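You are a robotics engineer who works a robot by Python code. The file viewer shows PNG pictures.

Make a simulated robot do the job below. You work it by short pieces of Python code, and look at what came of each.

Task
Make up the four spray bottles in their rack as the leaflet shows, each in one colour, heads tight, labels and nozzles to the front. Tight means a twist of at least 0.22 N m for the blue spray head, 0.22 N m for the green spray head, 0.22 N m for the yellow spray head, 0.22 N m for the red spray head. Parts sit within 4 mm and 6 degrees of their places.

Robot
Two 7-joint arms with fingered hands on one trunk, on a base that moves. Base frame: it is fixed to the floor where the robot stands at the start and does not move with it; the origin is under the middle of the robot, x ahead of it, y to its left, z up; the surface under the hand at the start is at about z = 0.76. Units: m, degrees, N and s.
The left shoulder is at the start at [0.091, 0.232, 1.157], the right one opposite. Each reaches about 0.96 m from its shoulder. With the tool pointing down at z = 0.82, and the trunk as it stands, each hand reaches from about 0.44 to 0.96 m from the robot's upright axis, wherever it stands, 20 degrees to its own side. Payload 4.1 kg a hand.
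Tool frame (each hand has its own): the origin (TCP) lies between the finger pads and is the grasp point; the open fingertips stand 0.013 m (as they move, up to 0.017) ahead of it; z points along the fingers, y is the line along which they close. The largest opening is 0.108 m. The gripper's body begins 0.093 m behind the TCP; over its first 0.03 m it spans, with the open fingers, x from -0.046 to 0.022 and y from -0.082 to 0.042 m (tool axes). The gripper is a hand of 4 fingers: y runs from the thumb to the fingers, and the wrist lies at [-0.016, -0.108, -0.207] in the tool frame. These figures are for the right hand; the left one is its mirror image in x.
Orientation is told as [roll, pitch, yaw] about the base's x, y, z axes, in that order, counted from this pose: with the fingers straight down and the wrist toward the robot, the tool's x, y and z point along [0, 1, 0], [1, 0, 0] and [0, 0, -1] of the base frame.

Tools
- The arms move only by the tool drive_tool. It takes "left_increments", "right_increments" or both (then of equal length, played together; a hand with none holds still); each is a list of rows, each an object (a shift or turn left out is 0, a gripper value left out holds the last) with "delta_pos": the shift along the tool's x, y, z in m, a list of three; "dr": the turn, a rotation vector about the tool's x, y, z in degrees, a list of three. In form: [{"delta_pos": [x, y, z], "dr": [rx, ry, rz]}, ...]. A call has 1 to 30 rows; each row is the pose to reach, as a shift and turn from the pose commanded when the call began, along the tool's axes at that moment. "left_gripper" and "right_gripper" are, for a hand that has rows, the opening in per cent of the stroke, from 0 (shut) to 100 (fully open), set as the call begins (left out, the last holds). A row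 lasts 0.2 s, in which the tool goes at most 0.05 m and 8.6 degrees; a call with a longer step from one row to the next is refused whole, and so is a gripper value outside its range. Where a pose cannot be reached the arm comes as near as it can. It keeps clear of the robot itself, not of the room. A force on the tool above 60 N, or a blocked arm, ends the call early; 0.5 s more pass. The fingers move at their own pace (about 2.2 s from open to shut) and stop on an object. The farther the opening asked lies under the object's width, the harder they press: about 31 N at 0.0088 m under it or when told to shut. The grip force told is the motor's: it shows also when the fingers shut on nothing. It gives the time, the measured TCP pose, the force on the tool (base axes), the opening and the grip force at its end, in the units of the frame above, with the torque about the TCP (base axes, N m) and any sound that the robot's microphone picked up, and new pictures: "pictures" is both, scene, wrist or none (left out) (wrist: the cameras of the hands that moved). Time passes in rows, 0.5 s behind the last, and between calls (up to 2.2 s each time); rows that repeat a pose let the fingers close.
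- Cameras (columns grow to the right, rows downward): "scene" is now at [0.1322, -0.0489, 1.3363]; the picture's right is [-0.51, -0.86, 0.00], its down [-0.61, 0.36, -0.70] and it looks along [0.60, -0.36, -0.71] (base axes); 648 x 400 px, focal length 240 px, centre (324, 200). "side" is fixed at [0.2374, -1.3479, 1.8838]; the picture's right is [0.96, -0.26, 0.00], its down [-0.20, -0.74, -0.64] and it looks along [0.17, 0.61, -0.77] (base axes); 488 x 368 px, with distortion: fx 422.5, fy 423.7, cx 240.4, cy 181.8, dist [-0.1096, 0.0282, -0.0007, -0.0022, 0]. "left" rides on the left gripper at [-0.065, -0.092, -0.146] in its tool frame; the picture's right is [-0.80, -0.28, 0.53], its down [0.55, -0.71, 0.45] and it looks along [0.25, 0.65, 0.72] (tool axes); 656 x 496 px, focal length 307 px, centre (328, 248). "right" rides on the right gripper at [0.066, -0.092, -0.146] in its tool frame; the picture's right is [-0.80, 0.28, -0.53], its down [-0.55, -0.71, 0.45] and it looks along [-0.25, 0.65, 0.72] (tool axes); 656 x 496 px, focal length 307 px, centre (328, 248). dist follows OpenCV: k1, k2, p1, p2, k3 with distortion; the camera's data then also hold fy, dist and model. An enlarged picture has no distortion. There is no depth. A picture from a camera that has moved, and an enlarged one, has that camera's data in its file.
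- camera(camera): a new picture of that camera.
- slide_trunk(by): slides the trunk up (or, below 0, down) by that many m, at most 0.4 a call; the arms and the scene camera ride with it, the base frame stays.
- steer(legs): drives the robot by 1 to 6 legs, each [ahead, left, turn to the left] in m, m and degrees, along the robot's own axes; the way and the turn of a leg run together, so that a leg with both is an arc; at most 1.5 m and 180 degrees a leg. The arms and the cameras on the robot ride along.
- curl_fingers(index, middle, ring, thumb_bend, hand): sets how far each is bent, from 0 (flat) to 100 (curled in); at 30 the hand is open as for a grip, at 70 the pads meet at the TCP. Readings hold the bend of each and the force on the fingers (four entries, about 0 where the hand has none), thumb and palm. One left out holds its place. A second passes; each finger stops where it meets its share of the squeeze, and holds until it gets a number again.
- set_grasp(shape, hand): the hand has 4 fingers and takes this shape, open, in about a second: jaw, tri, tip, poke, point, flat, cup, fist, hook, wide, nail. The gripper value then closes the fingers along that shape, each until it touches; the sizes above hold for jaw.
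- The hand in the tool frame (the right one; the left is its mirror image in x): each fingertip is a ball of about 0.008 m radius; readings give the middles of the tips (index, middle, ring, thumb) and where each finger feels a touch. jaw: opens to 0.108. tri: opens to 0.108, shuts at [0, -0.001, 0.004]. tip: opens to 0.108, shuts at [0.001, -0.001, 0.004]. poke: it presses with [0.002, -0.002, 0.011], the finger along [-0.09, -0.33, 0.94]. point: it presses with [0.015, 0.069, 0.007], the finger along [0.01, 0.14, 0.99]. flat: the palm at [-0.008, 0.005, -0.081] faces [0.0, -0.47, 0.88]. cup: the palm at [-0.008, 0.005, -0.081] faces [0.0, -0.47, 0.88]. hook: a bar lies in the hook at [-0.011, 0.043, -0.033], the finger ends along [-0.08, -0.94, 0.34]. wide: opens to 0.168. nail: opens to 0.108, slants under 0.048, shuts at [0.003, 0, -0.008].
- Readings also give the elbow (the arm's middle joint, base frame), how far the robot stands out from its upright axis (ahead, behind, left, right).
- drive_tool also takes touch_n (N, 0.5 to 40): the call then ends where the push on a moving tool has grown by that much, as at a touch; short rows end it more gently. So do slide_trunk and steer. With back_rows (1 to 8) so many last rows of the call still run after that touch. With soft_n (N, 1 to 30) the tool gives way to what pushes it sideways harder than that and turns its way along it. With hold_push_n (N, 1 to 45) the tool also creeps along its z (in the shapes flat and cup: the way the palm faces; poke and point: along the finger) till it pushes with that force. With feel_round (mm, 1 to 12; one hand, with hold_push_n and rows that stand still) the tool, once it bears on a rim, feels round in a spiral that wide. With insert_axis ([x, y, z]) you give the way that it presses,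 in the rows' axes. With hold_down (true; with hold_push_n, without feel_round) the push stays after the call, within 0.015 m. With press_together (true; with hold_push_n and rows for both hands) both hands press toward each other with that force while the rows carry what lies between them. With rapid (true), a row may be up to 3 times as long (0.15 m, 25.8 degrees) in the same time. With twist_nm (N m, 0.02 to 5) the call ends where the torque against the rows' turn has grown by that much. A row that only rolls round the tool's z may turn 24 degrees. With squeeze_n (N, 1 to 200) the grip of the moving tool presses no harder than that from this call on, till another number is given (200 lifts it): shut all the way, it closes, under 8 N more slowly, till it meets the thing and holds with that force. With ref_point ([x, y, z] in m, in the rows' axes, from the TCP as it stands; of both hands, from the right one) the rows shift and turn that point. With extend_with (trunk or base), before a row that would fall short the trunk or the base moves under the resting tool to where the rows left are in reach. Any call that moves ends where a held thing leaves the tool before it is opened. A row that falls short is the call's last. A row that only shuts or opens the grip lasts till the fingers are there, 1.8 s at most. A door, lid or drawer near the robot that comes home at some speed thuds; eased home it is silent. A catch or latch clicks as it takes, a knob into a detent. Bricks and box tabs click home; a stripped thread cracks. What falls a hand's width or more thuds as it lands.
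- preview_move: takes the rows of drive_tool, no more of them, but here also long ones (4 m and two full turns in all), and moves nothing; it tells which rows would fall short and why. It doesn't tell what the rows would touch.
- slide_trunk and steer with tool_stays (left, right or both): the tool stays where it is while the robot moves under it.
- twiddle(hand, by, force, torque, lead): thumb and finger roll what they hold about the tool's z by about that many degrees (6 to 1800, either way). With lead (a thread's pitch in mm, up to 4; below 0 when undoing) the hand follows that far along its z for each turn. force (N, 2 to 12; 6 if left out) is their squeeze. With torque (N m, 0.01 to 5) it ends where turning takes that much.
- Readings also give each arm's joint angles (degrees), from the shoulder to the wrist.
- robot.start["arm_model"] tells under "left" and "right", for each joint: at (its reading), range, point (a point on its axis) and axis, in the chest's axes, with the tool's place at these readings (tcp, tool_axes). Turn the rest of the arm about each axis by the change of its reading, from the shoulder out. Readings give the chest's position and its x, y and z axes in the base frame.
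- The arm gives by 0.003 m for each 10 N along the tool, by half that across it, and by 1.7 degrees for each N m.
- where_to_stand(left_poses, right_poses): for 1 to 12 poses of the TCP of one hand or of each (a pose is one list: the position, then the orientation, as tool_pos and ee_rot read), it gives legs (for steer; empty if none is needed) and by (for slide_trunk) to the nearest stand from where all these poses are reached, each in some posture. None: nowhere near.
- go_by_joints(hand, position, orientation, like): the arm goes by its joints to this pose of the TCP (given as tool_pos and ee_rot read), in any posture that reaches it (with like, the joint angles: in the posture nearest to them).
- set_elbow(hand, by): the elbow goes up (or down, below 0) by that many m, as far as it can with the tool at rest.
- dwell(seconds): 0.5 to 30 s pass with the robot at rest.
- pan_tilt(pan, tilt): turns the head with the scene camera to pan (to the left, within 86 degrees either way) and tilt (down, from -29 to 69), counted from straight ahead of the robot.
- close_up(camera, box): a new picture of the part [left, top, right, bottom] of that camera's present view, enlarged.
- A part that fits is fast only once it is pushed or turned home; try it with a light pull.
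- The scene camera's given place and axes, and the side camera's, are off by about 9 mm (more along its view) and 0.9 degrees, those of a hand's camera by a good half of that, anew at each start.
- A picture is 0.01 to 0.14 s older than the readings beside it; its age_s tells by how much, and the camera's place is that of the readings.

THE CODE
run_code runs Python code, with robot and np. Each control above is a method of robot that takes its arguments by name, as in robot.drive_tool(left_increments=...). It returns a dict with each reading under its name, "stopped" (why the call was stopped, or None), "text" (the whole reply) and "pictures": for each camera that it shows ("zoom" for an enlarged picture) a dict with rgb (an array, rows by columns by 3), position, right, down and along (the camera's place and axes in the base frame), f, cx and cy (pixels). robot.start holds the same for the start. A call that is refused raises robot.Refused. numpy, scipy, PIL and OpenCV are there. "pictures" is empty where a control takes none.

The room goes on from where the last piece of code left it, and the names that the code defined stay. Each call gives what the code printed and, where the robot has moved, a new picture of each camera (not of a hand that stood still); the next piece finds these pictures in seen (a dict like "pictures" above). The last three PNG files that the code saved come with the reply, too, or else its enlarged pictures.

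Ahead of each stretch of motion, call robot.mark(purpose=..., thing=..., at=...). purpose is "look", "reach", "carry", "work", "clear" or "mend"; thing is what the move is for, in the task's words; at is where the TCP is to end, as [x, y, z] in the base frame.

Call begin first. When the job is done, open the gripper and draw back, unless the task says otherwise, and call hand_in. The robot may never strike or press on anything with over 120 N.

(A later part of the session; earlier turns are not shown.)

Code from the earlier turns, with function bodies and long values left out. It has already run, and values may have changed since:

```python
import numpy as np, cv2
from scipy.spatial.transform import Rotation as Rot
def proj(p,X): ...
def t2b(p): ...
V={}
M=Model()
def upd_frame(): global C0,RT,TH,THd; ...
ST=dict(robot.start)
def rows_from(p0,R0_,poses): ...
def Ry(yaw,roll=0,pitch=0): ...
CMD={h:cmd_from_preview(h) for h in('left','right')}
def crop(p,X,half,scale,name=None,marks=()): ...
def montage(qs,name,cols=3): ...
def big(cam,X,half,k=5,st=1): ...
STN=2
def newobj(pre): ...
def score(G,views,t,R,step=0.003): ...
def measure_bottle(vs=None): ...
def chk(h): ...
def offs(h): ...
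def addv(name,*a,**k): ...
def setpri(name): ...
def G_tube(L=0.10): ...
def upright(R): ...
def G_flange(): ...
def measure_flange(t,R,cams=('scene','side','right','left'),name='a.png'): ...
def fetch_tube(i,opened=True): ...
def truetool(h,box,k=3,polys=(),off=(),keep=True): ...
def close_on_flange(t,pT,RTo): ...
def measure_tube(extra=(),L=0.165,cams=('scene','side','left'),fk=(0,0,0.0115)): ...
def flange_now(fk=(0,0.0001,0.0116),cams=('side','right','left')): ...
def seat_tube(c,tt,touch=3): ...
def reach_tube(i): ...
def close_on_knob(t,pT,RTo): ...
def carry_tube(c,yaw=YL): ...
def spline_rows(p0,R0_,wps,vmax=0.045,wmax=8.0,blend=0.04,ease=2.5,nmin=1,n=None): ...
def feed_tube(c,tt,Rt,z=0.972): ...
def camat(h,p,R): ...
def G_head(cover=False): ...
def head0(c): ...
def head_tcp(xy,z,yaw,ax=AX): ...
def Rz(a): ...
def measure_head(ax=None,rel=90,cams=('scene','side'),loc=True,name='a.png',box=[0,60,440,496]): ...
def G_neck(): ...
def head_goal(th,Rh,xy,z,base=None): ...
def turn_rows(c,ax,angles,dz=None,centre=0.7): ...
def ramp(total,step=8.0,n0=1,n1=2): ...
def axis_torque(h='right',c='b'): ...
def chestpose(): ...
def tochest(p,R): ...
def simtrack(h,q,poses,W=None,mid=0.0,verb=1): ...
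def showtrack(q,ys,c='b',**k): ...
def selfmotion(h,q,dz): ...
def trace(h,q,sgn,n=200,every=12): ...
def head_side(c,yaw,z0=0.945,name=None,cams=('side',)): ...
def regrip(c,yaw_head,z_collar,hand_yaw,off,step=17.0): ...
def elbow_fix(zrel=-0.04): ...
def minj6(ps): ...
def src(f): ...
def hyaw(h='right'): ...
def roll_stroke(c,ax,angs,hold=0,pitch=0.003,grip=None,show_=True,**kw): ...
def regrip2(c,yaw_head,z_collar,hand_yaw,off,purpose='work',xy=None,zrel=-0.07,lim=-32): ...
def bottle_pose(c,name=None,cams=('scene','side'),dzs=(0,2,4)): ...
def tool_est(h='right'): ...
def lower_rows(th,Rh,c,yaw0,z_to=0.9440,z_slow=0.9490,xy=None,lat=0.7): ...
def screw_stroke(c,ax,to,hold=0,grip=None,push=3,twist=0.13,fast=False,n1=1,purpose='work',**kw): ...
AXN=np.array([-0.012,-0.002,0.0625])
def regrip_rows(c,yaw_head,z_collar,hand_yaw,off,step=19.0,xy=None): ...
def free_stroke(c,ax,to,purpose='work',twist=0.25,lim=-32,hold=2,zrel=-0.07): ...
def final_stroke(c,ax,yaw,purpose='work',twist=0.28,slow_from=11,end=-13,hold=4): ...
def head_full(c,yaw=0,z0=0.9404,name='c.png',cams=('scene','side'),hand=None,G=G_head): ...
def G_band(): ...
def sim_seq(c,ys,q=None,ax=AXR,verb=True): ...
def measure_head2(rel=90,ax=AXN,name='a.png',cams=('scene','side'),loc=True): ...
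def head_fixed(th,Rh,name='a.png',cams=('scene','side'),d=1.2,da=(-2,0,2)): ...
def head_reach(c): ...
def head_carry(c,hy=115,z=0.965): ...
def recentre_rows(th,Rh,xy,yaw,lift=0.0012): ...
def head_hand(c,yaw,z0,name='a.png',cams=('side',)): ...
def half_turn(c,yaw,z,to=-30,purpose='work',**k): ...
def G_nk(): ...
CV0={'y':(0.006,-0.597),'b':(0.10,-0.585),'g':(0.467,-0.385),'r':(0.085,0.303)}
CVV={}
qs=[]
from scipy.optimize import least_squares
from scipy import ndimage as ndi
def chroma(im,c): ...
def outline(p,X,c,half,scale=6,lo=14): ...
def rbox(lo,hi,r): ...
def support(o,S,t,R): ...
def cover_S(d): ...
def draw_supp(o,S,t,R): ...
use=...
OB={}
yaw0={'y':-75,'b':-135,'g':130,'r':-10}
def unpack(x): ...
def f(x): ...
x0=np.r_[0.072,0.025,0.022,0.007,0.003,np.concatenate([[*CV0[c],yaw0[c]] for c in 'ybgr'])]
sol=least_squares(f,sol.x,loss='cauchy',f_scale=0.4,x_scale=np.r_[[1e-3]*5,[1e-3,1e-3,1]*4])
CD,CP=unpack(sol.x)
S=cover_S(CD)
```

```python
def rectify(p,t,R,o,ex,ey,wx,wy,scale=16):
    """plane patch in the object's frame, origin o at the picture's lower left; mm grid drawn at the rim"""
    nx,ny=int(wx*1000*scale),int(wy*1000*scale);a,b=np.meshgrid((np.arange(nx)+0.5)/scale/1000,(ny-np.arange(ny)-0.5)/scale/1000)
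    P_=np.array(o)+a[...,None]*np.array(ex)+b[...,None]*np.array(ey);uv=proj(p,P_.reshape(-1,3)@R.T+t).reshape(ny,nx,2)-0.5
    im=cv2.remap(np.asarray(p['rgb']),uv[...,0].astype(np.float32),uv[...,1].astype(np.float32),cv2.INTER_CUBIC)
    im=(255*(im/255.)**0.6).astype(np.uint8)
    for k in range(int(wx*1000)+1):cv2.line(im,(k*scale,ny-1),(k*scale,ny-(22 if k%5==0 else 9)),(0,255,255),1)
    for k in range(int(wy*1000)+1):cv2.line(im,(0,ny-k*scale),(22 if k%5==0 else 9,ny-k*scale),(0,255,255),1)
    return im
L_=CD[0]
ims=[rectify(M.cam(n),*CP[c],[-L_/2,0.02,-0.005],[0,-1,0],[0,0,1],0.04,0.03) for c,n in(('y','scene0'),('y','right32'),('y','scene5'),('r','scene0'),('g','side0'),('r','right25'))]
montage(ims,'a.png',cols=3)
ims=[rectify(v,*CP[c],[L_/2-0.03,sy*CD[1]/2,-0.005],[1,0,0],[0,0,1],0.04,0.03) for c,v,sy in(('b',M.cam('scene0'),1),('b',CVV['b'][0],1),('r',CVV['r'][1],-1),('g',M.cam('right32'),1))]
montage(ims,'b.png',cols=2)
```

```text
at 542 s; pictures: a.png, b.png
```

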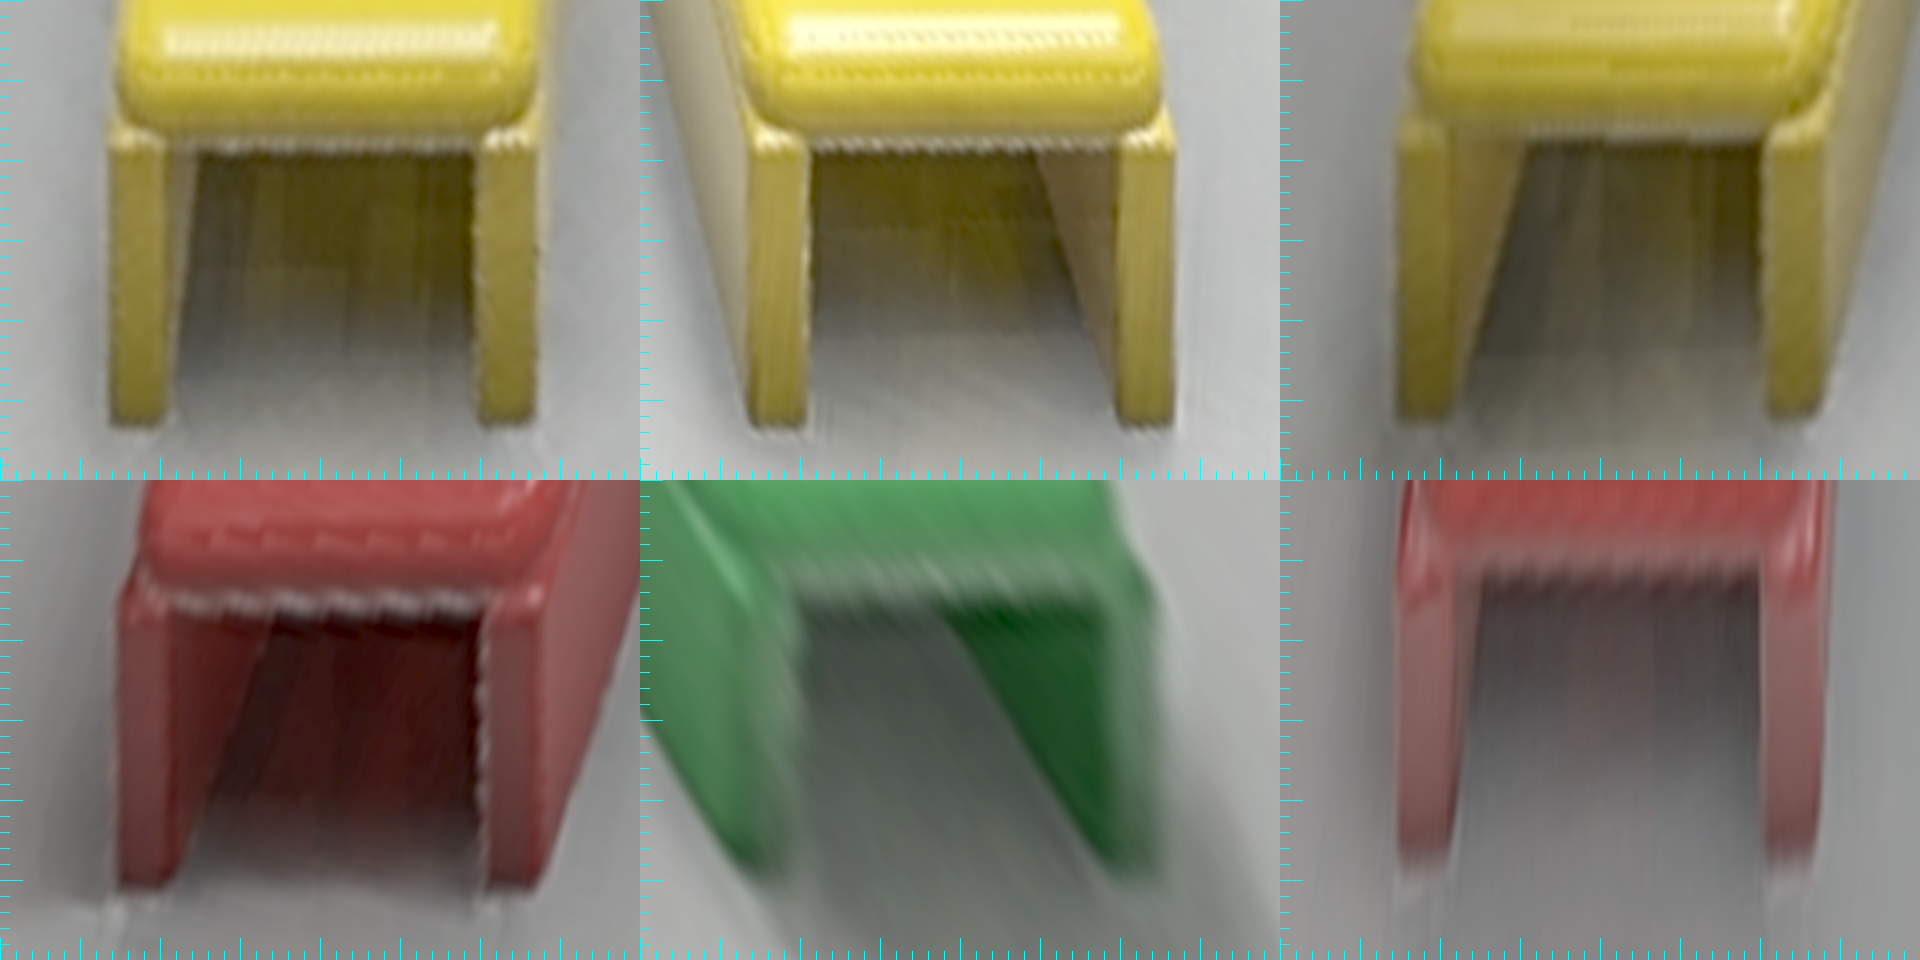

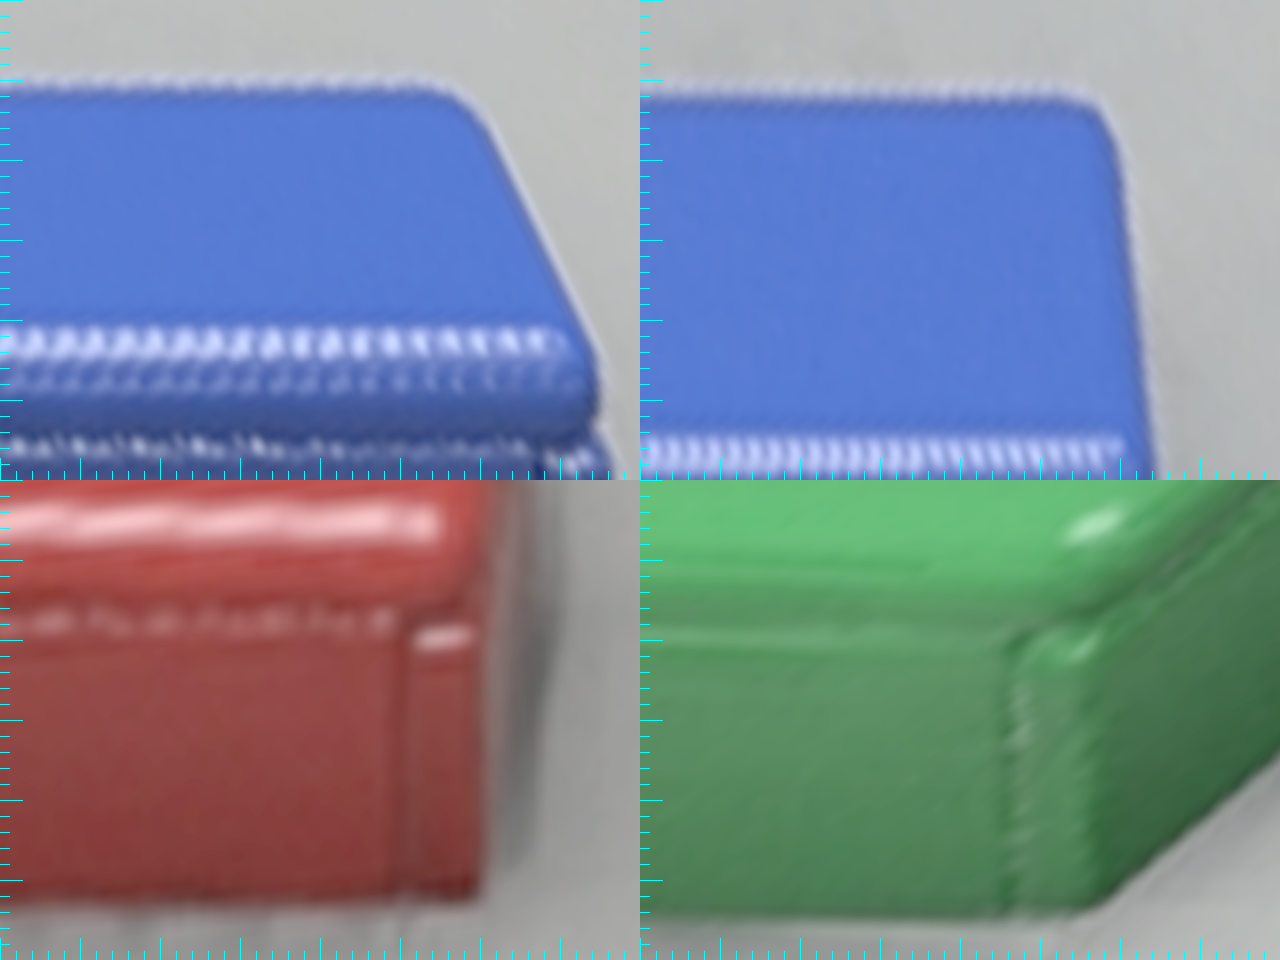

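```python
CP0={'y':(0.05,-0.33),'g':(0.05,-0.40),'b':(0.24,-0.43),'r':(0.11,-0.36)}
CAPV={};qs=[]
for c in 'ygbr':
    X=t2b([*CP0[c],0.773]);CAPV[c]=[big(cam,X,0.03,6,STN) for cam in('scene','side')]+[M.cam('right28'),M.cam('right31')]
    qs+=[crop(v,X,0.025,8) for v in CAPV[c]]
montage(qs,'a.png',cols=4)
```

```text
at 542 s; pictures: a.png
```

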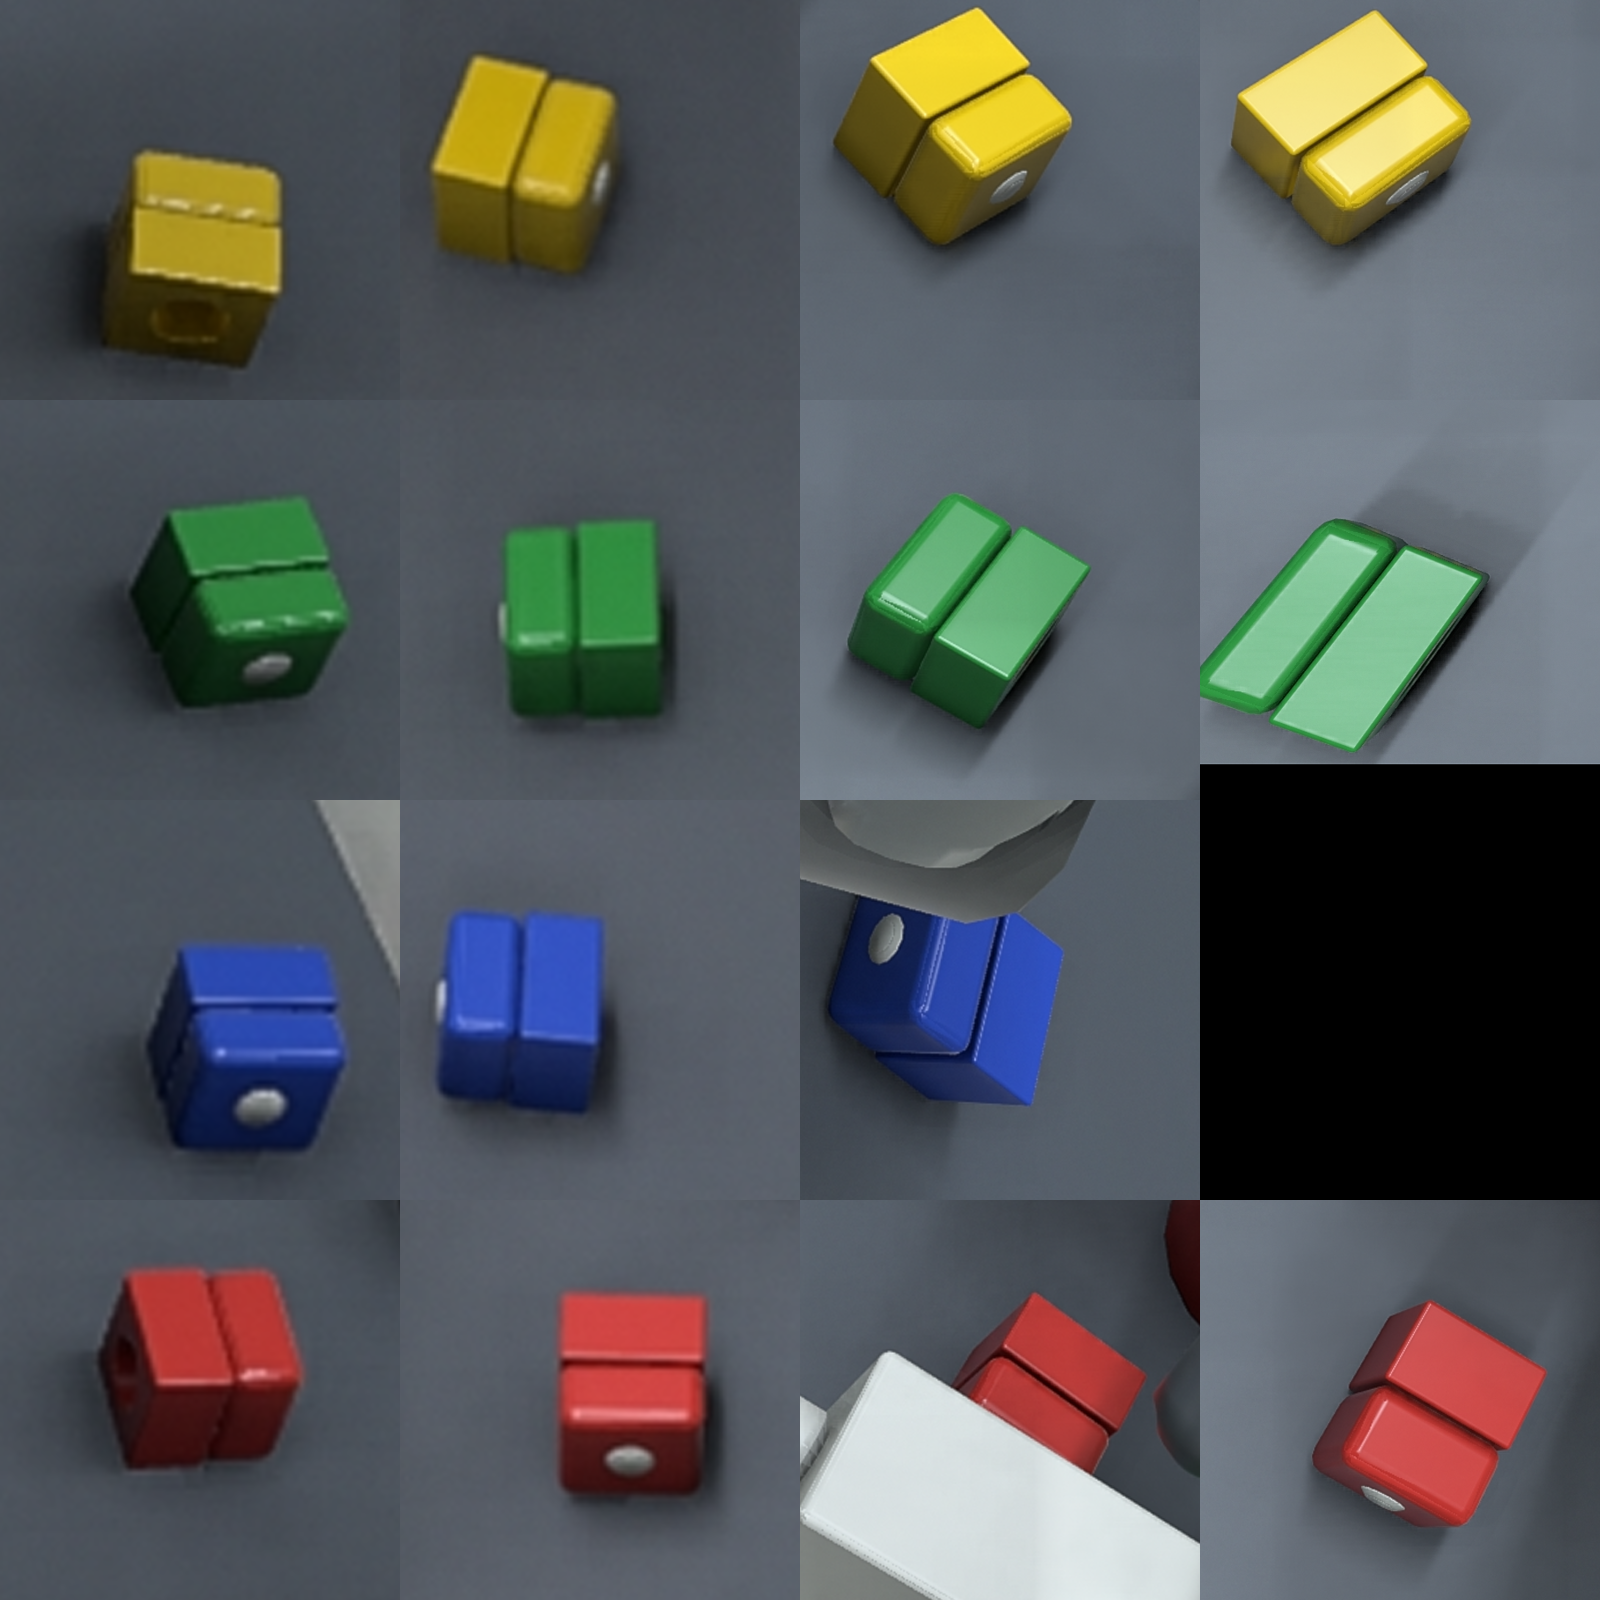

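```python
def cap_S(d):
    W_,Ls,Ln,rr=d  # origin: on the axis at the socket face; nose toward -x
    return np.r_[rbox([-Ls,-W_/2,-W_/2],[0,W_/2,W_/2],0.0004),rbox([-Ls-Ln,-W_/2,-W_/2],[-Ls,W_/2,W_/2],rr)]
cp0={'y':(0.041,-0.324,162),'g':(0.048,-0.402,0),'b':(0.239,-0.434,-7),'r':(0.114,-0.361,88)}
keep={'y':[0,1,2,3],'g':[0,1,2],'b':[0,1],'r':[0,1,3]}
OC={}
for c in 'ygbr':
    X=t2b([*cp0[c][:2],0.774]);vs=[CAPV[c][i] for i in keep[c]]+[M.cam(n) for n in('side0','right1')]
    OC[c]=[o for o in(outline(v,X,c,0.025,8,lo=12) for v in vs) if o is not None]
def unpackc(x):
    d=x[:4];return d,{c:(t2b([x[4+3*i],x[5+3*i],0.765+d[0]/2])+Rz(x[6+3*i])@[(d[1]+d[2])/2,0,0],Rz(x[6+3*i])) for i,c in enumerate('ygbr')}
def f(x):
    d,P_=unpackc(x);S=cap_S(d)
    return np.concatenate([(support(o,S,*P_[c])-o['s'])/o['scale'] for c in 'ygbr' for o in OC[c]]+[[(d[1]-d[2]-0.001)*2e3]])
x0=np.r_[0.018,0.010,0.009,0.002,np.concatenate([cp0[c] for c in 'ygbr'])];xs=np.r_[[1e-3]*4,[1e-3,1e-3,1]*4]
sol=least_squares(f,x0,loss='soft_l1',f_scale=1.0,x_scale=xs);sol=least_squares(f,sol.x,loss='cauchy',f_scale=0.3,x_scale=xs)
KD,KP=unpackc(sol.x);print(KD.round(4),sol.x[4:].reshape(4,3).round(4));S=cap_S(KD)
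for c in 'ygbr':print(c,[round(float(np.median(abs(support(o,S,*KP[c])-o['s']))/o['scale']),2) for o in OC[c]])
montage([draw_supp(o,S,*KP[c]) for c in 'ygbr' for o in OC[c]],'a.png',cols=5)
ims=[rectify(v,*KP[c],[0,0.015,-0.015],[0,-1,0],[0,0,1],0.03,0.03) for c,v in(('y',CAPV['y'][0]),('y',M.cam('scene0')),('y',M.cam('scene5')),('r',M.cam('scene0')))]
montage(ims,'b.png',cols=4)
```

```text
[0.0183 0.0101 0.0091 0.0023] [[  0.0412  -0.3256 161.8726]
 [  0.0474  -0.4038  -0.4499]
 [  0.2295  -0.4317  -8.7953]
 [  0.114   -0.3608  85.3064]]
y [0.25, 0.1, 0.16, 0.33, 0.18, 0.18]
g [0.26, 0.23, 0.06, 0.18, 0.14]
b [0.51, 0.2, 0.19, 0.16]
r [0.39, 0.12, 0.16, 0.39, 0.22]
at 542 s; pictures: a.png, b.png
```

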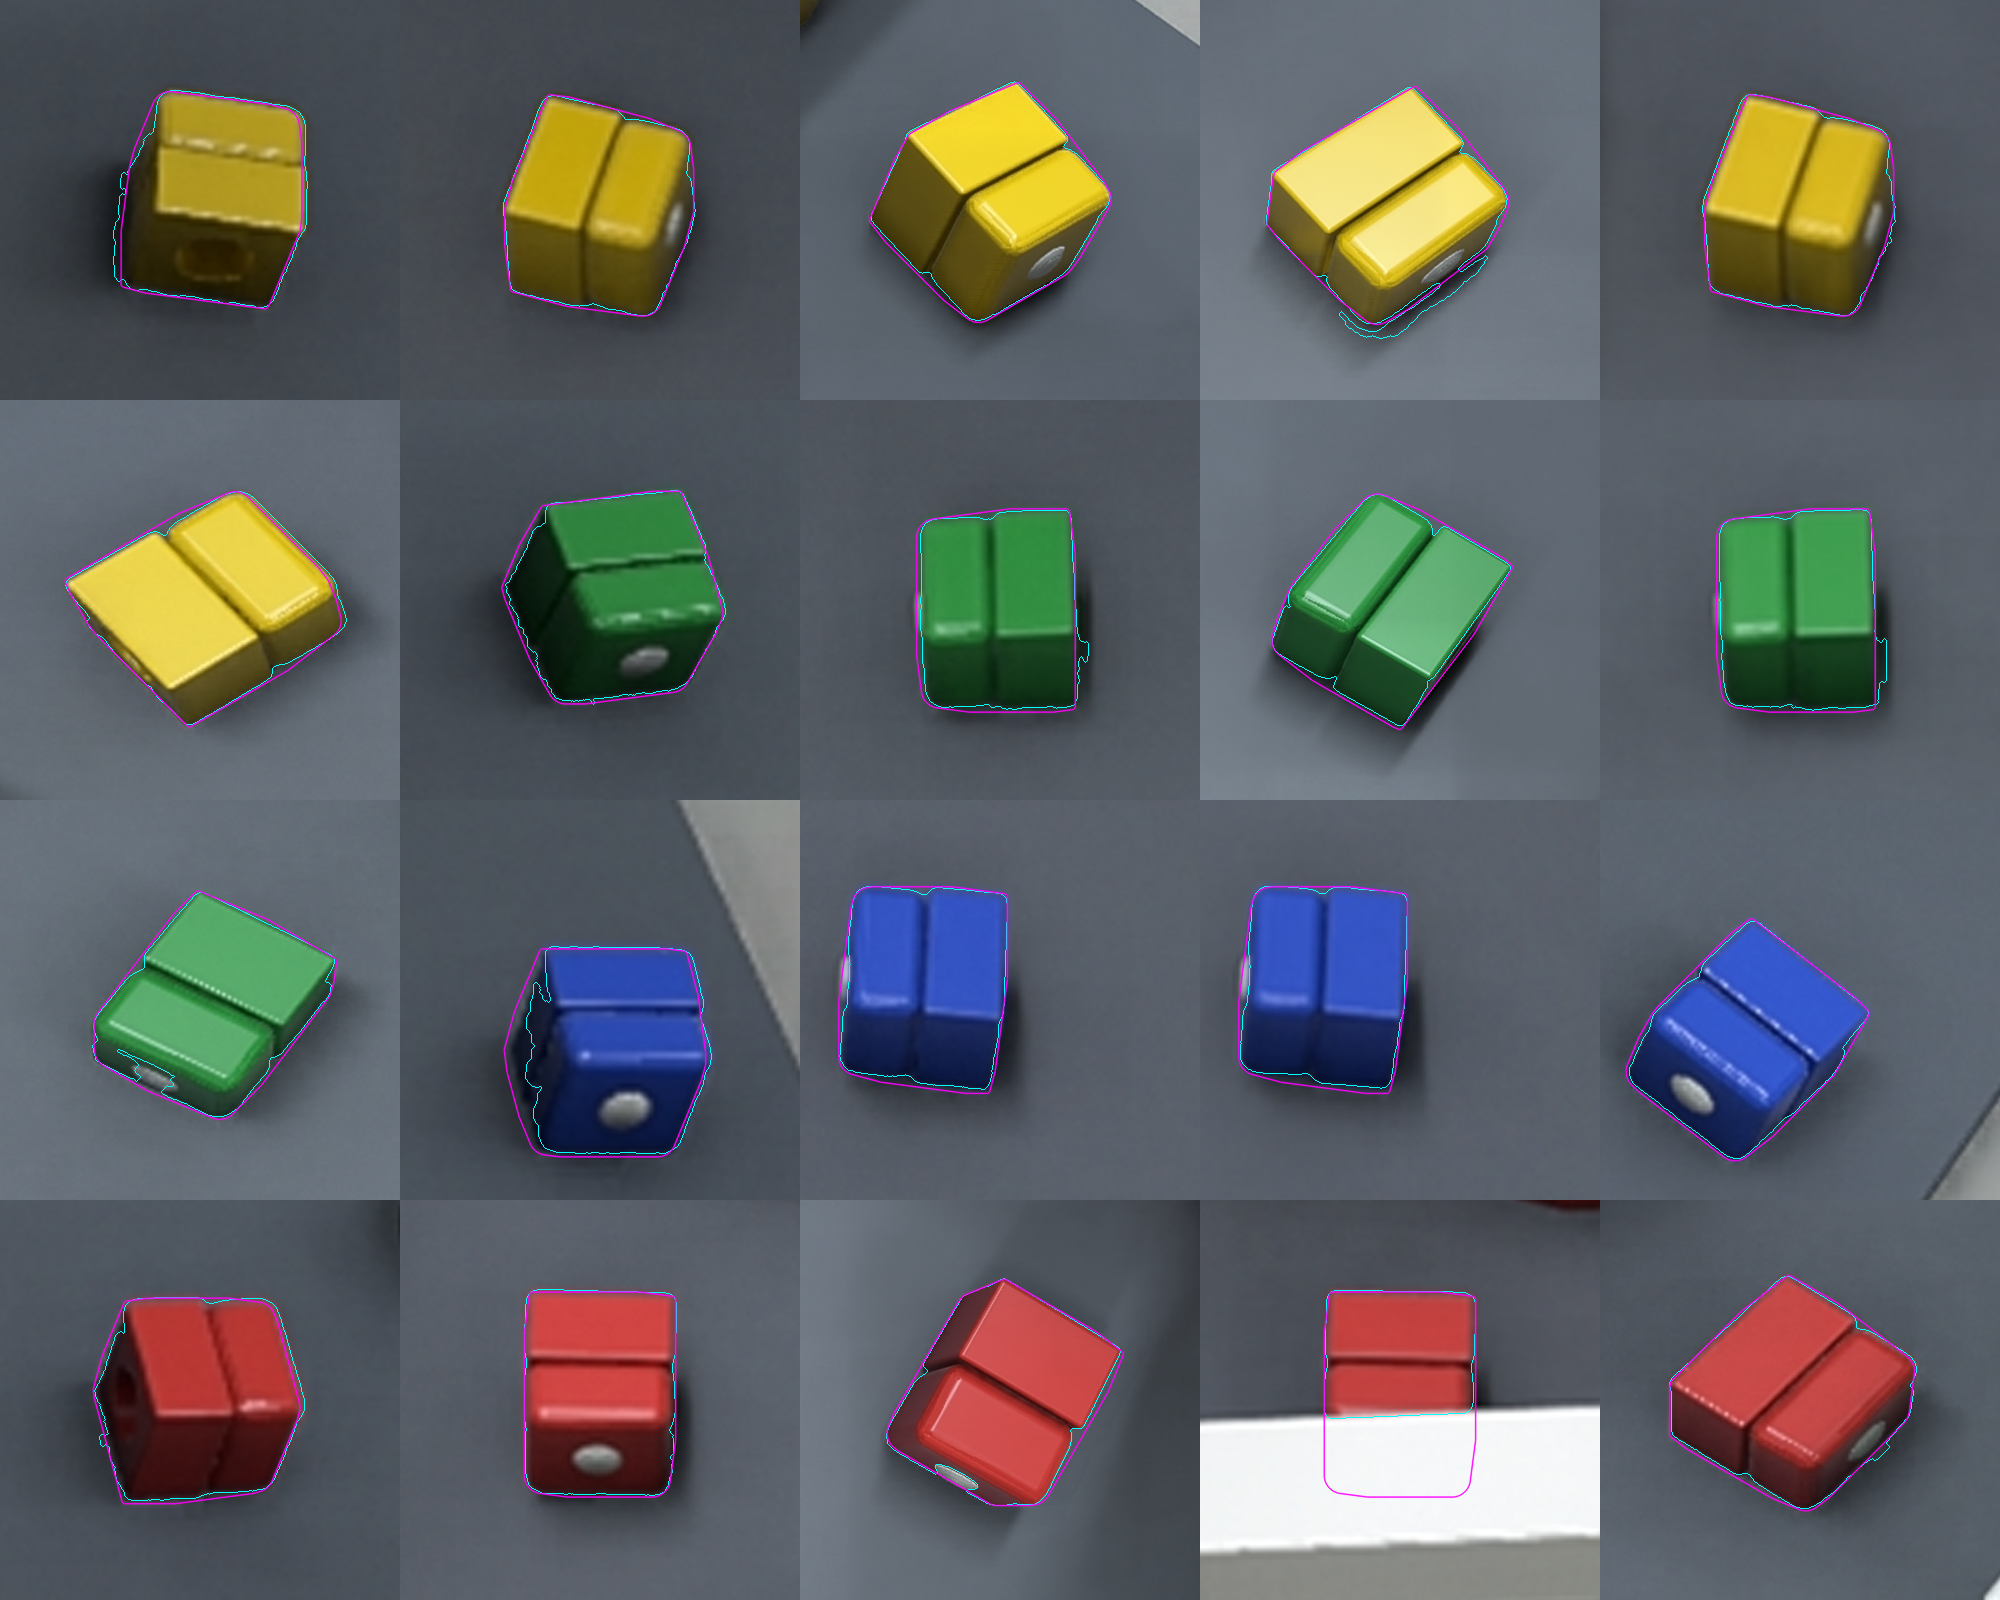

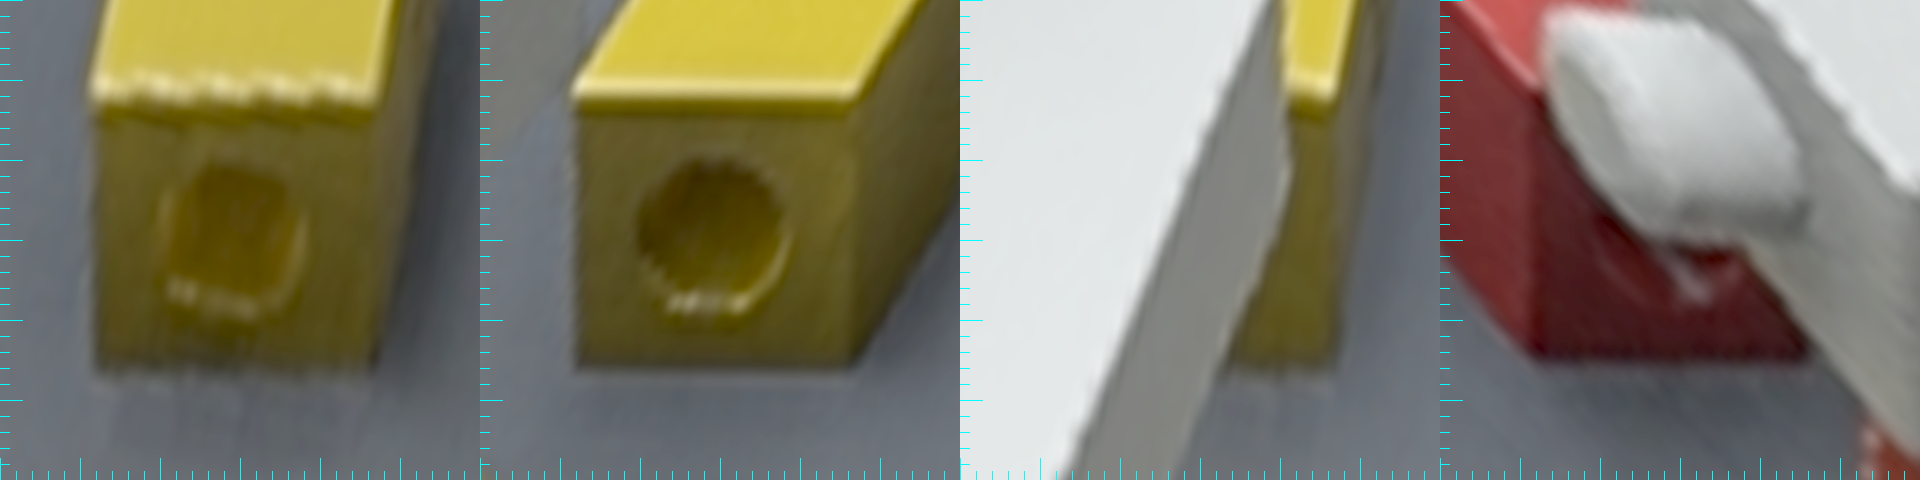

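```python
def emu(stand,pose):
    """pose as seen by a robot at stand=(x',y',heading',trunk dz), put in front of the robot where it is now"""
    x,y,h=ST['robot x, y, heading'];s=t2b([stand[0],stand[1],0]);D=Rot.from_euler('z',h-(stand[2]+THd),degrees=True).as_matrix()
    return np.array([x,y,0])+D@(pose[0]-s)-[0,0,stand[3]],D@pose[1]
def P(x,y,z,yaw):return (t2b([x,y,z]),Ry(yaw))
def seq(*ws):
    out=[]
    for a,b in zip(ws[:-1],ws[1:]):
        n=max(1,int(np.ceil(abs(a[3]-b[3])/45)))
        out+=[P(*(np.array(a)+(np.array(b)-np.array(a))*k/n)) for k in range(1,n+1)]
    return out
def job(g,pl,start=(-0.012,-0.18,1.06,85)):
    return seq(start,(g[0],g[1],1.0,g[3]),g,(g[0],g[1],1.05,g[3]),(pl[0],pl[1],1.05,pl[3]),pl)
JOB={'cov y':((0.002,-0.596,0.7735,18.4),(-0.01,-0.06,1.005,89)),'cov b':((0.096,-0.586,0.7735,-45.3),(-0.01,0.18,1.005,93)),
 'cov g':((0.474,-0.383,0.7735,27.6),(-0.01,0.06,1.005,-90.6)),'cov r':((0.088,0.301,0.7735,80.3),(-0.01,-0.18,1.005,89)),
 'cap g':((0.047,-0.404,0.7785,89.6),(-0.07,0.06,1.005,89)),'cap b':((0.23,-0.432,0.7785,81.2),(-0.07,0.177,1.005,93)),
 'cap r':((0.114,-0.361,0.7785,175.3),(-0.07,-0.18,1.005,89)),'cap r2':((0.114,-0.361,0.7785,-4.7),(-0.07,-0.18,1.005,-91)),
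 'cap y':((0.041,-0.326,0.7785,71.9),(-0.07,-0.06,1.005,-91)),'cap y2':((0.041,-0.326,0.7785,-108.1),(-0.07,-0.06,1.005,89))}
def test(stand,names,h='right',verb=True):
    out={}
    for n in names:
        ps=[emu(stand,p_) for p_ in job(*JOB[n])] if h=='right' else [emu(stand,p_) for p_ in job(*JOB[n],start=(0.06,0.52,1.02,15))]
        t=robot.preview_move(**{h+'_increments':rows_from(*CMD[h],ps)})['text'].split('\n')[0];out[n]='short' not in t
        if verb:print(' ',n,len(ps),t[:150])
    return out
SA=(-0.512,-0.033,-0.2,0);test(SA,JOB);print('left');test(SA,['cov r'],'left');print(ST['left_joint angles'])
```

```text
cov y 7 every row is in reach
  cov b 10 every row is in reach
  cov g 8 right hand would fall short: row 2, 3, 4, 5, 7, 8 (row 2: the arm is stretched; short by 0.121 m and 13.0 degrees; another posture of the arm reaches 
  cov r 5 right hand would fall short: row 2, 3 (row 2: the arm would meet the robot's body; short by 0.052 m and 0.0 degrees; another posture of the arm reache
  cap g 5 every row is in reach
  cap b 5 right hand would fall short: row 2, 3 (row 2: the arm is stretched; short by 0.1 m and 0.0 degrees; another posture of the arm reaches the last pose; 
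  cap r 8 every row is in reach
  cap r2 7 right hand would fall short: row 6, 7 (row 6: joint 6, 7 at its end (1 is at the shoulder); short by 0.066 m and 21.0 degrees; another posture of the 
  cap y 8 right hand would fall short: row 5, 6, 7, 8 (row 5: joint 4, 6 at its end (1 is at the shoulder); short by 0.035 m and 19.0 degrees; another posture o
  cap y2 13 right hand would fall short: row 5, 6, 7, 8, 9, 10, 11, 12 (row 5: joint 6, 7 at its end (1 is at the shoulder); short by 0.013 m and 16.0 degrees; an
left
  cov r 6 left hand would fall short: row 5, 6 (row 5: the arm would meet the other arm; short by 0.1 m and 2.0 degrees; the last pose is in reach with the trun
[94.9, 99.1, -119.3, 93.0, -94.4, 29.7, -145.4]
at 542 s; pictures: scene, side
```

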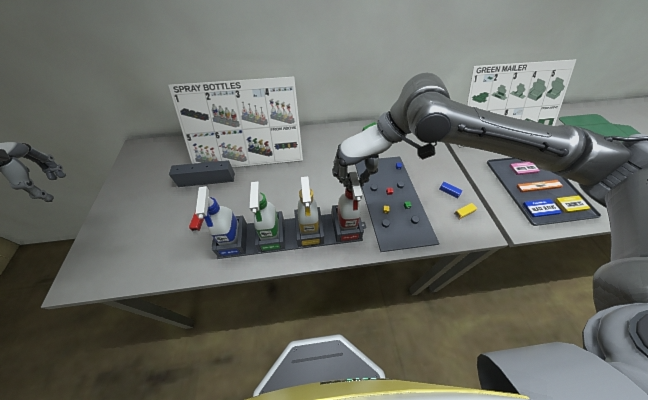

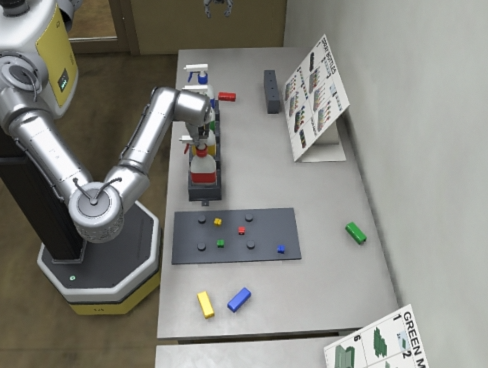

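```python
import time,itertools
t0=time.time();RES={}
for st in [(-0.42,-0.1,-20,-0.1),(-0.42,-0.2,-10,-0.1),(-0.42,-0.03,-30,-0.1),(-0.5,-0.2,-20,-0.1)]:
    print(st);RES[st]=test(st,JOB)
print(time.time()-t0)
```

```text
(-0.42, -0.1, -20, -0.1)
  cov y 7 every row is in reach
  cov b 10 every row is in reach
  cov g 8 right hand would fall short: row 2, 3, 4, 5, 7, 8 (row 2: the arm is stretched; short by 0.092 m and 10.0 degrees; no clear posture reaches the last p
  cov r 5 right hand would fall short: row 1, 2, 3, 4 (row 1: the arm would meet the robot's body; short by 0.096 m and 2.0 degrees; another posture of the arm 
  cap g 5 every row is in reach
  cap b 5 every row is in reach
  cap r 8 every row is in reach
  cap r2 7 right hand would fall short: row 7 (row 7: the arm would meet the robot's body; short by 0.008 m and 0.0 degrees; another posture of the arm reaches t
  cap y 8 right hand would fall short: row 6, 7, 8 (row 6: the arm would meet the robot's body; short by 0.052 m and 29.0 degrees; another posture of the arm re
  cap y2 13 right hand would fall short: row 6, 7 (row 6: the arm would meet the robot's body; short by 0.152 m and 0.0 degrees; another posture of the arm reache
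(-0.42, -0.2, -10, -0.1)
  cov y 7 right hand would fall short: row 2, 3, 4, 5 (row 2: joint 3, 4, 5 at its end (1 is at the shoulder); short by 0.201 m and 32.0 degrees; another postur
  cov b 10 right hand would fall short: row 2 (row 2: joint 3, 4 at its end (1 is at the shoulder); short by 0.069 m and 21.0 degrees; another posture of the arm
  cov g 8 right hand would fall short: row 2, 3, 4, 7, 8 (row 2: the arm is stretched; short by 0.03 m and 3.0 degrees; no clear posture reaches the last pose f
  cov r 5 right hand would fall short: row 1, 2, 3, 4 (row 1: the arm would meet the robot's body; short by 0.122 m and 1.0 degrees; another posture of the arm 
  cap g 5 every row is in reach
  cap b 5 every row is in reach
  cap r 8 every row is in reach
  cap r2 7 right hand would fall short: row 7 (row 7: the arm would meet the robot's body; short by 0.044 m and 0.0 degrees; another posture of the arm reaches t
  cap y 8 right hand would fall short: row 7, 8 (row 7: the arm would meet the robot's body; short by 0.072 m and 41.0 degrees; another posture of the arm reach
  cap y2 13 right hand would fall short: row 6, 7 (row 6: the arm would meet the robot's body; short by 0.211 m and 0.0 degrees; another posture of the arm reache
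(-0.42, -0.03, -30, -0.1)
  cov y 7 every row is in reach
  cov b 10 every row is in reach
  cov g 8 right hand would fall short: row 2, 3, 4, 5, 7, 8 (row 2: the arm is stretched; short by 0.16 m and 17.0 degrees; no clear posture reaches the last po
  cov r 5 right hand would fall short: row 1, 2, 3, 4 (row 1: the arm would meet the robot's body; short by 0.097 m and 4.0 degrees; another posture of the arm 
  cap g 5 every row is in reach
  cap b 5 right hand would fall short: row 1, 2, 3 (row 1: the arm is stretched; short by 0.003 m and 0.0 degrees; another posture of the arm reaches the last p
  cap r 8 every row is in reach
  cap r2 7 every row is in reach
  cap y 8 right hand would fall short: row 7, 8 (row 7: the arm would meet the robot's body; short by 0.031 m and 18.0 degrees; another posture of the arm reach
  cap y2 13 right hand would fall short: row 6, 7 (row 6: the arm would meet the robot's body; short by 0.061 m and 0.0 degrees; another posture of the arm reache
(-0.5, -0.2, -20, -0.1)
  cov y 7 every row is in reach
  cov b 10 right hand would fall short: row 9, 10 (row 9: the arm would meet the robot's body; short by 0.078 m and 14.0 degrees; no clear posture reaches the la
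  cov g 8 right hand would fall short: row 2, 3, 4, 5, 6, 7, 8 (row 2: the arm is stretched; short by 0.196 m and 21.0 degrees; no clear posture reaches the las
  cov r 5 right hand would fall short: row 1, 2, 3, 4 (row 1: the arm would meet the robot's body; short by 0.217 m and 4.0 degrees; another posture of the arm 
  cap g 5 every row is in reach
  cap b 5 right hand would fall short: row 2, 3, 4, 5 (row 2: the arm is stretched; short by 0.11 m and 0.0 degrees; no clear posture reaches the last pose from
  cap r 8 right hand would fall short: row 4, 5 (row 4: joint 6 at its end (1 is at the shoulder); short by 0.056 m and 0.0 degrees; another posture of the arm 
  cap r2 7 right hand would fall short: row 6, 7 (row 6: the arm would meet the robot's body; short by 0.03 m and 10.0 degrees; another posture of the arm reache
  cap y 8 right hand would fall short: row 7, 8 (row 7: the arm would meet the robot's body; short by 0.048 m and 27.0 degrees; no clear posture reaches the las
  cap y2 13 right hand would fall short: row 6, 7, 12 (row 6: the arm would meet the robot's body; short by 0.071 m and 0.0 degrees; another posture of the arm re
24.252583026885986
at 542 s; pictures: scene, side
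```

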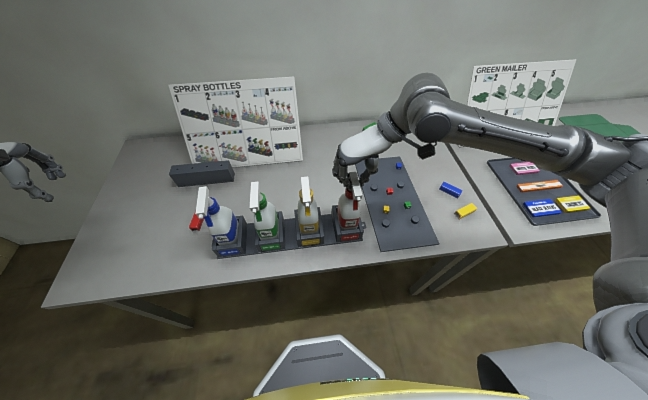

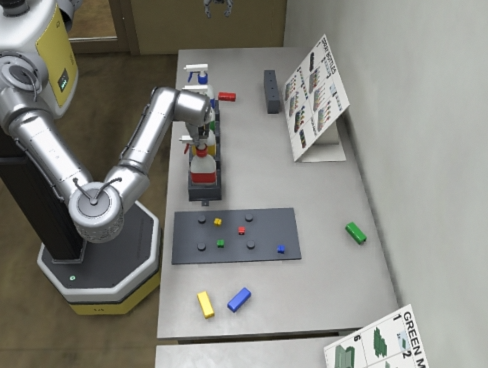

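```python
def mirror(pose):
    x,y,h=ST['robot x, y, heading'];B=Rot.from_euler('z',h,degrees=True).as_matrix();Mi=B@np.diag([1,-1,1])@B.T;o=np.array([x,y,0])
    return o+Mi@(pose[0]-o),Mi@pose[1]@np.diag([-1,1,1])
JL={'cov g pick':((0.474,-0.383,0.7735,27.6),(0.2,-0.2,1.06,-30)),'cov g':((0.474,-0.383,0.7735,27.6),(-0.01,0.06,1.005,-90.6)),'cov g place':((0.1,-0.1,1.05,-60),(-0.01,0.06,1.005,-90.6)),
 'cov r':((0.088,0.301,0.7735,-99.7),(-0.01,-0.18,1.005,-91)),
 'cap g':((0.047,-0.404,0.7785,-90.4),(-0.08,0.06,1.005,-91)),'cap b':((0.23,-0.432,0.7785,-98.8),(-0.08,0.177,1.005,-87)),
 'cap r':((0.114,-0.361,0.7785,-4.7),(-0.08,-0.18,1.005,-91)),'cap y':((0.041,-0.326,0.7785,71.9),(-0.08,-0.06,1.005,-91))}
def testL(stand,names,verb=True):
    out={}
    for n in names:
        g,pl=JL[n];st0=(stand[0]+0.5,stand[1]+0.15,1.06,-85)
        ps=[mirror(emu(stand,p_)) for p_ in job(g,pl,start=st0)]
        t=robot.preview_move(right_increments=rows_from(*CMD['right'],ps))['text'].split('\n')[0];out[n]='short' not in t
        if verb:print(' ',n,len(ps),t[11:130])
    return out
print(SA);testL(SA,['cov r'])
for st in [(-0.40,-0.45,0,-0.1),(-0.38,-0.40,-15,-0.1),(-0.42,-0.50,-15,-0.14),(-0.52,-0.40,0,-0.05),(-0.52,-0.35,0,0),(-0.55,-0.45,10,-0.05)]:
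    print(st);testL(st,JL)
```

```text
(-0.512, -0.033, -0.2, 0)
  cov r 5 s in reach
(-0.4, -0.45, 0, -0.1)
  cov g pick 8 would fall short: row 4 (row 4: the arm is stretched; short by 0.018 m and 0.0 degrees; another posture of the arm reac
  cov g 9 would fall short: row 4 (row 4: the arm is stretched; short by 0.018 m and 0.0 degrees; another posture of the arm reac
  cov g place 5 s in reach
  cov r 5 would fall short: row 1, 2, 3 (row 1: joint 6 at its end (1 is at the shoulder); short by 0.037 m and 1.0 degrees; anot
  cap g 5 s in reach
  cap b 5 s in reach
  cap r 7 would fall short: row 5, 6, 7 (row 5: joint 4, 6 at its end (1 is at the shoulder); short by 0.126 m and 40.0 degrees; 
  cap y 11 would fall short: row 1, 2, 3, 4, 5, 6, 7, 8, 9, 10, 11 (row 1: joint 4, 6 at its end (1 is at the shoulder); short by 
(-0.38, -0.4, -15, -0.1)
  cov g pick 8 s in reach
  cov g 9 s in reach
  cov g place 5 s in reach
  cov r 5 would fall short: row 4, 5 (row 4: joint 4, 5 at its end (1 is at the shoulder); short by 0.034 m and 1.0 degrees; anot
  cap g 5 would fall short: row 4, 5 (row 4: joint 4, 5 at its end (1 is at the shoulder); short by 0.45 m and 1.0 degrees; anoth
  cap b 5 s in reach
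  cap r 7 would fall short: row 1, 2, 3, 4, 5, 6, 7 (row 1: joint 3, 4 at its end (1 is at the shoulder); short by 0.056 m and 19
  cap y 11 would fall short: row 1, 2, 3, 4, 5, 6, 7, 8, 9, 10, 11 (row 1: joint 4 at its end (1 is at the shoulder); short by 0.1
(-0.42, -0.5, -15, -0.14)
  cov g pick 8 s in reach
  cov g 9 s in reach
  cov g place 5 s in reach
  cov r 5 would fall short: row 1, 2, 3, 4 (row 1: joint 6 at its end (1 is at the shoulder); short by 0.104 m and 0.0 degrees; a
  cap g 5 would fall short: row 2, 3, 4, 5 (row 2: joint 3, 4 at its end (1 is at the shoulder); short by 0.155 m and 0.0 degrees
  cap b 5 s in reach
  cap r 7 would fall short: row 1, 2, 3, 4, 5, 6, 7 (row 1: joint 4 at its end (1 is at the shoulder); short by 0.079 m and 20.0 
  cap y 11 would fall short: row 1, 2, 3, 4, 5, 6, 7, 8, 9, 10, 11 (row 1: joint 4 at its end (1 is at the shoulder); short by 0.1
(-0.52, -0.4, 0, -0.05)
  cov g pick 8 would fall short: row 3, 4, 5, 6 (row 3: the arm is stretched; short by 0.092 m and 20.0 degrees; another posture of th
  cov g 9 would fall short: row 3, 4, 5, 6 (row 3: the arm is stretched; short by 0.092 m and 20.0 degrees; another posture of th
  cov g place 5 s in reach
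  cov r 5 would fall short: row 1, 2, 3, 4 (row 1: joint 6 at its end (1 is at the shoulder); short by 0.077 m and 2.0 degrees; a
  cap g 5 s in reach
  cap b 5 would fall short: row 2, 3 (row 2: the arm is stretched; short by 0.064 m and 0.0 degrees; another posture of the arm r
  cap r 7 s in reach
  cap y 11 would fall short: row 8, 9, 10, 11 (row 8: joint 4, 6 at its end (1 is at the shoulder); short by 0.054 m and 29.0 degr
(-0.52, -0.35, 0, 0)
  cov g pick 8 would fall short: row 3, 4, 5, 6 (row 3: the arm is stretched; short by 0.106 m and 23.0 degrees; another posture of th
  cov g 9 would fall short: row 3, 4, 5, 6 (row 3: the arm is stretched; short by 0.106 m and 23.0 degrees; another posture of th
  cov g place 5 s in reach
  cov r 5 would fall short: row 1, 2, 3 (row 1: joint 6 at its end (1 is at the shoulder); short by 0.037 m and 1.0 degrees; anot
  cap g 5 s in reach
  cap b 5 would fall short: row 2, 3 (row 2: the arm is stretched; short by 0.175 m and 0.0 degrees; another posture of the arm r
  cap r 7 s in reach
  cap y 11 would fall short: row 8, 9 (row 8: joint 3, 4 at its end (1 is at the shoulder); short by 0.02 m and 11.0 degrees; anot
(-0.55, -0.45, 10, -0.05)
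  cov g pick 8 would fall short: row 3, 4, 5, 6 (row 3: the arm is stretched; short by 0.151 m and 32.0 degrees; another posture of th
  cov g 9 would fall short: row 3, 4, 5, 6 (row 3: the arm is stretched; short by 0.151 m and 32.0 degrees; another posture of th
  cov g place 5 s in reach
  cov r 5 would fall short: row 1, 2, 3, 4 (row 1: the arm is stretched; short by 0.154 m and 7.0 degrees; another posture of the
  cap g 5 s in reach
  cap b 5 would fall short: row 1, 2, 3, 4 (row 1: the arm is stretched; short by 0.042 m and 2.0 degrees; another posture of the
  cap r 7 s in reach
  cap y 11 s in reach
at 542 s; pictures: scene, side
```

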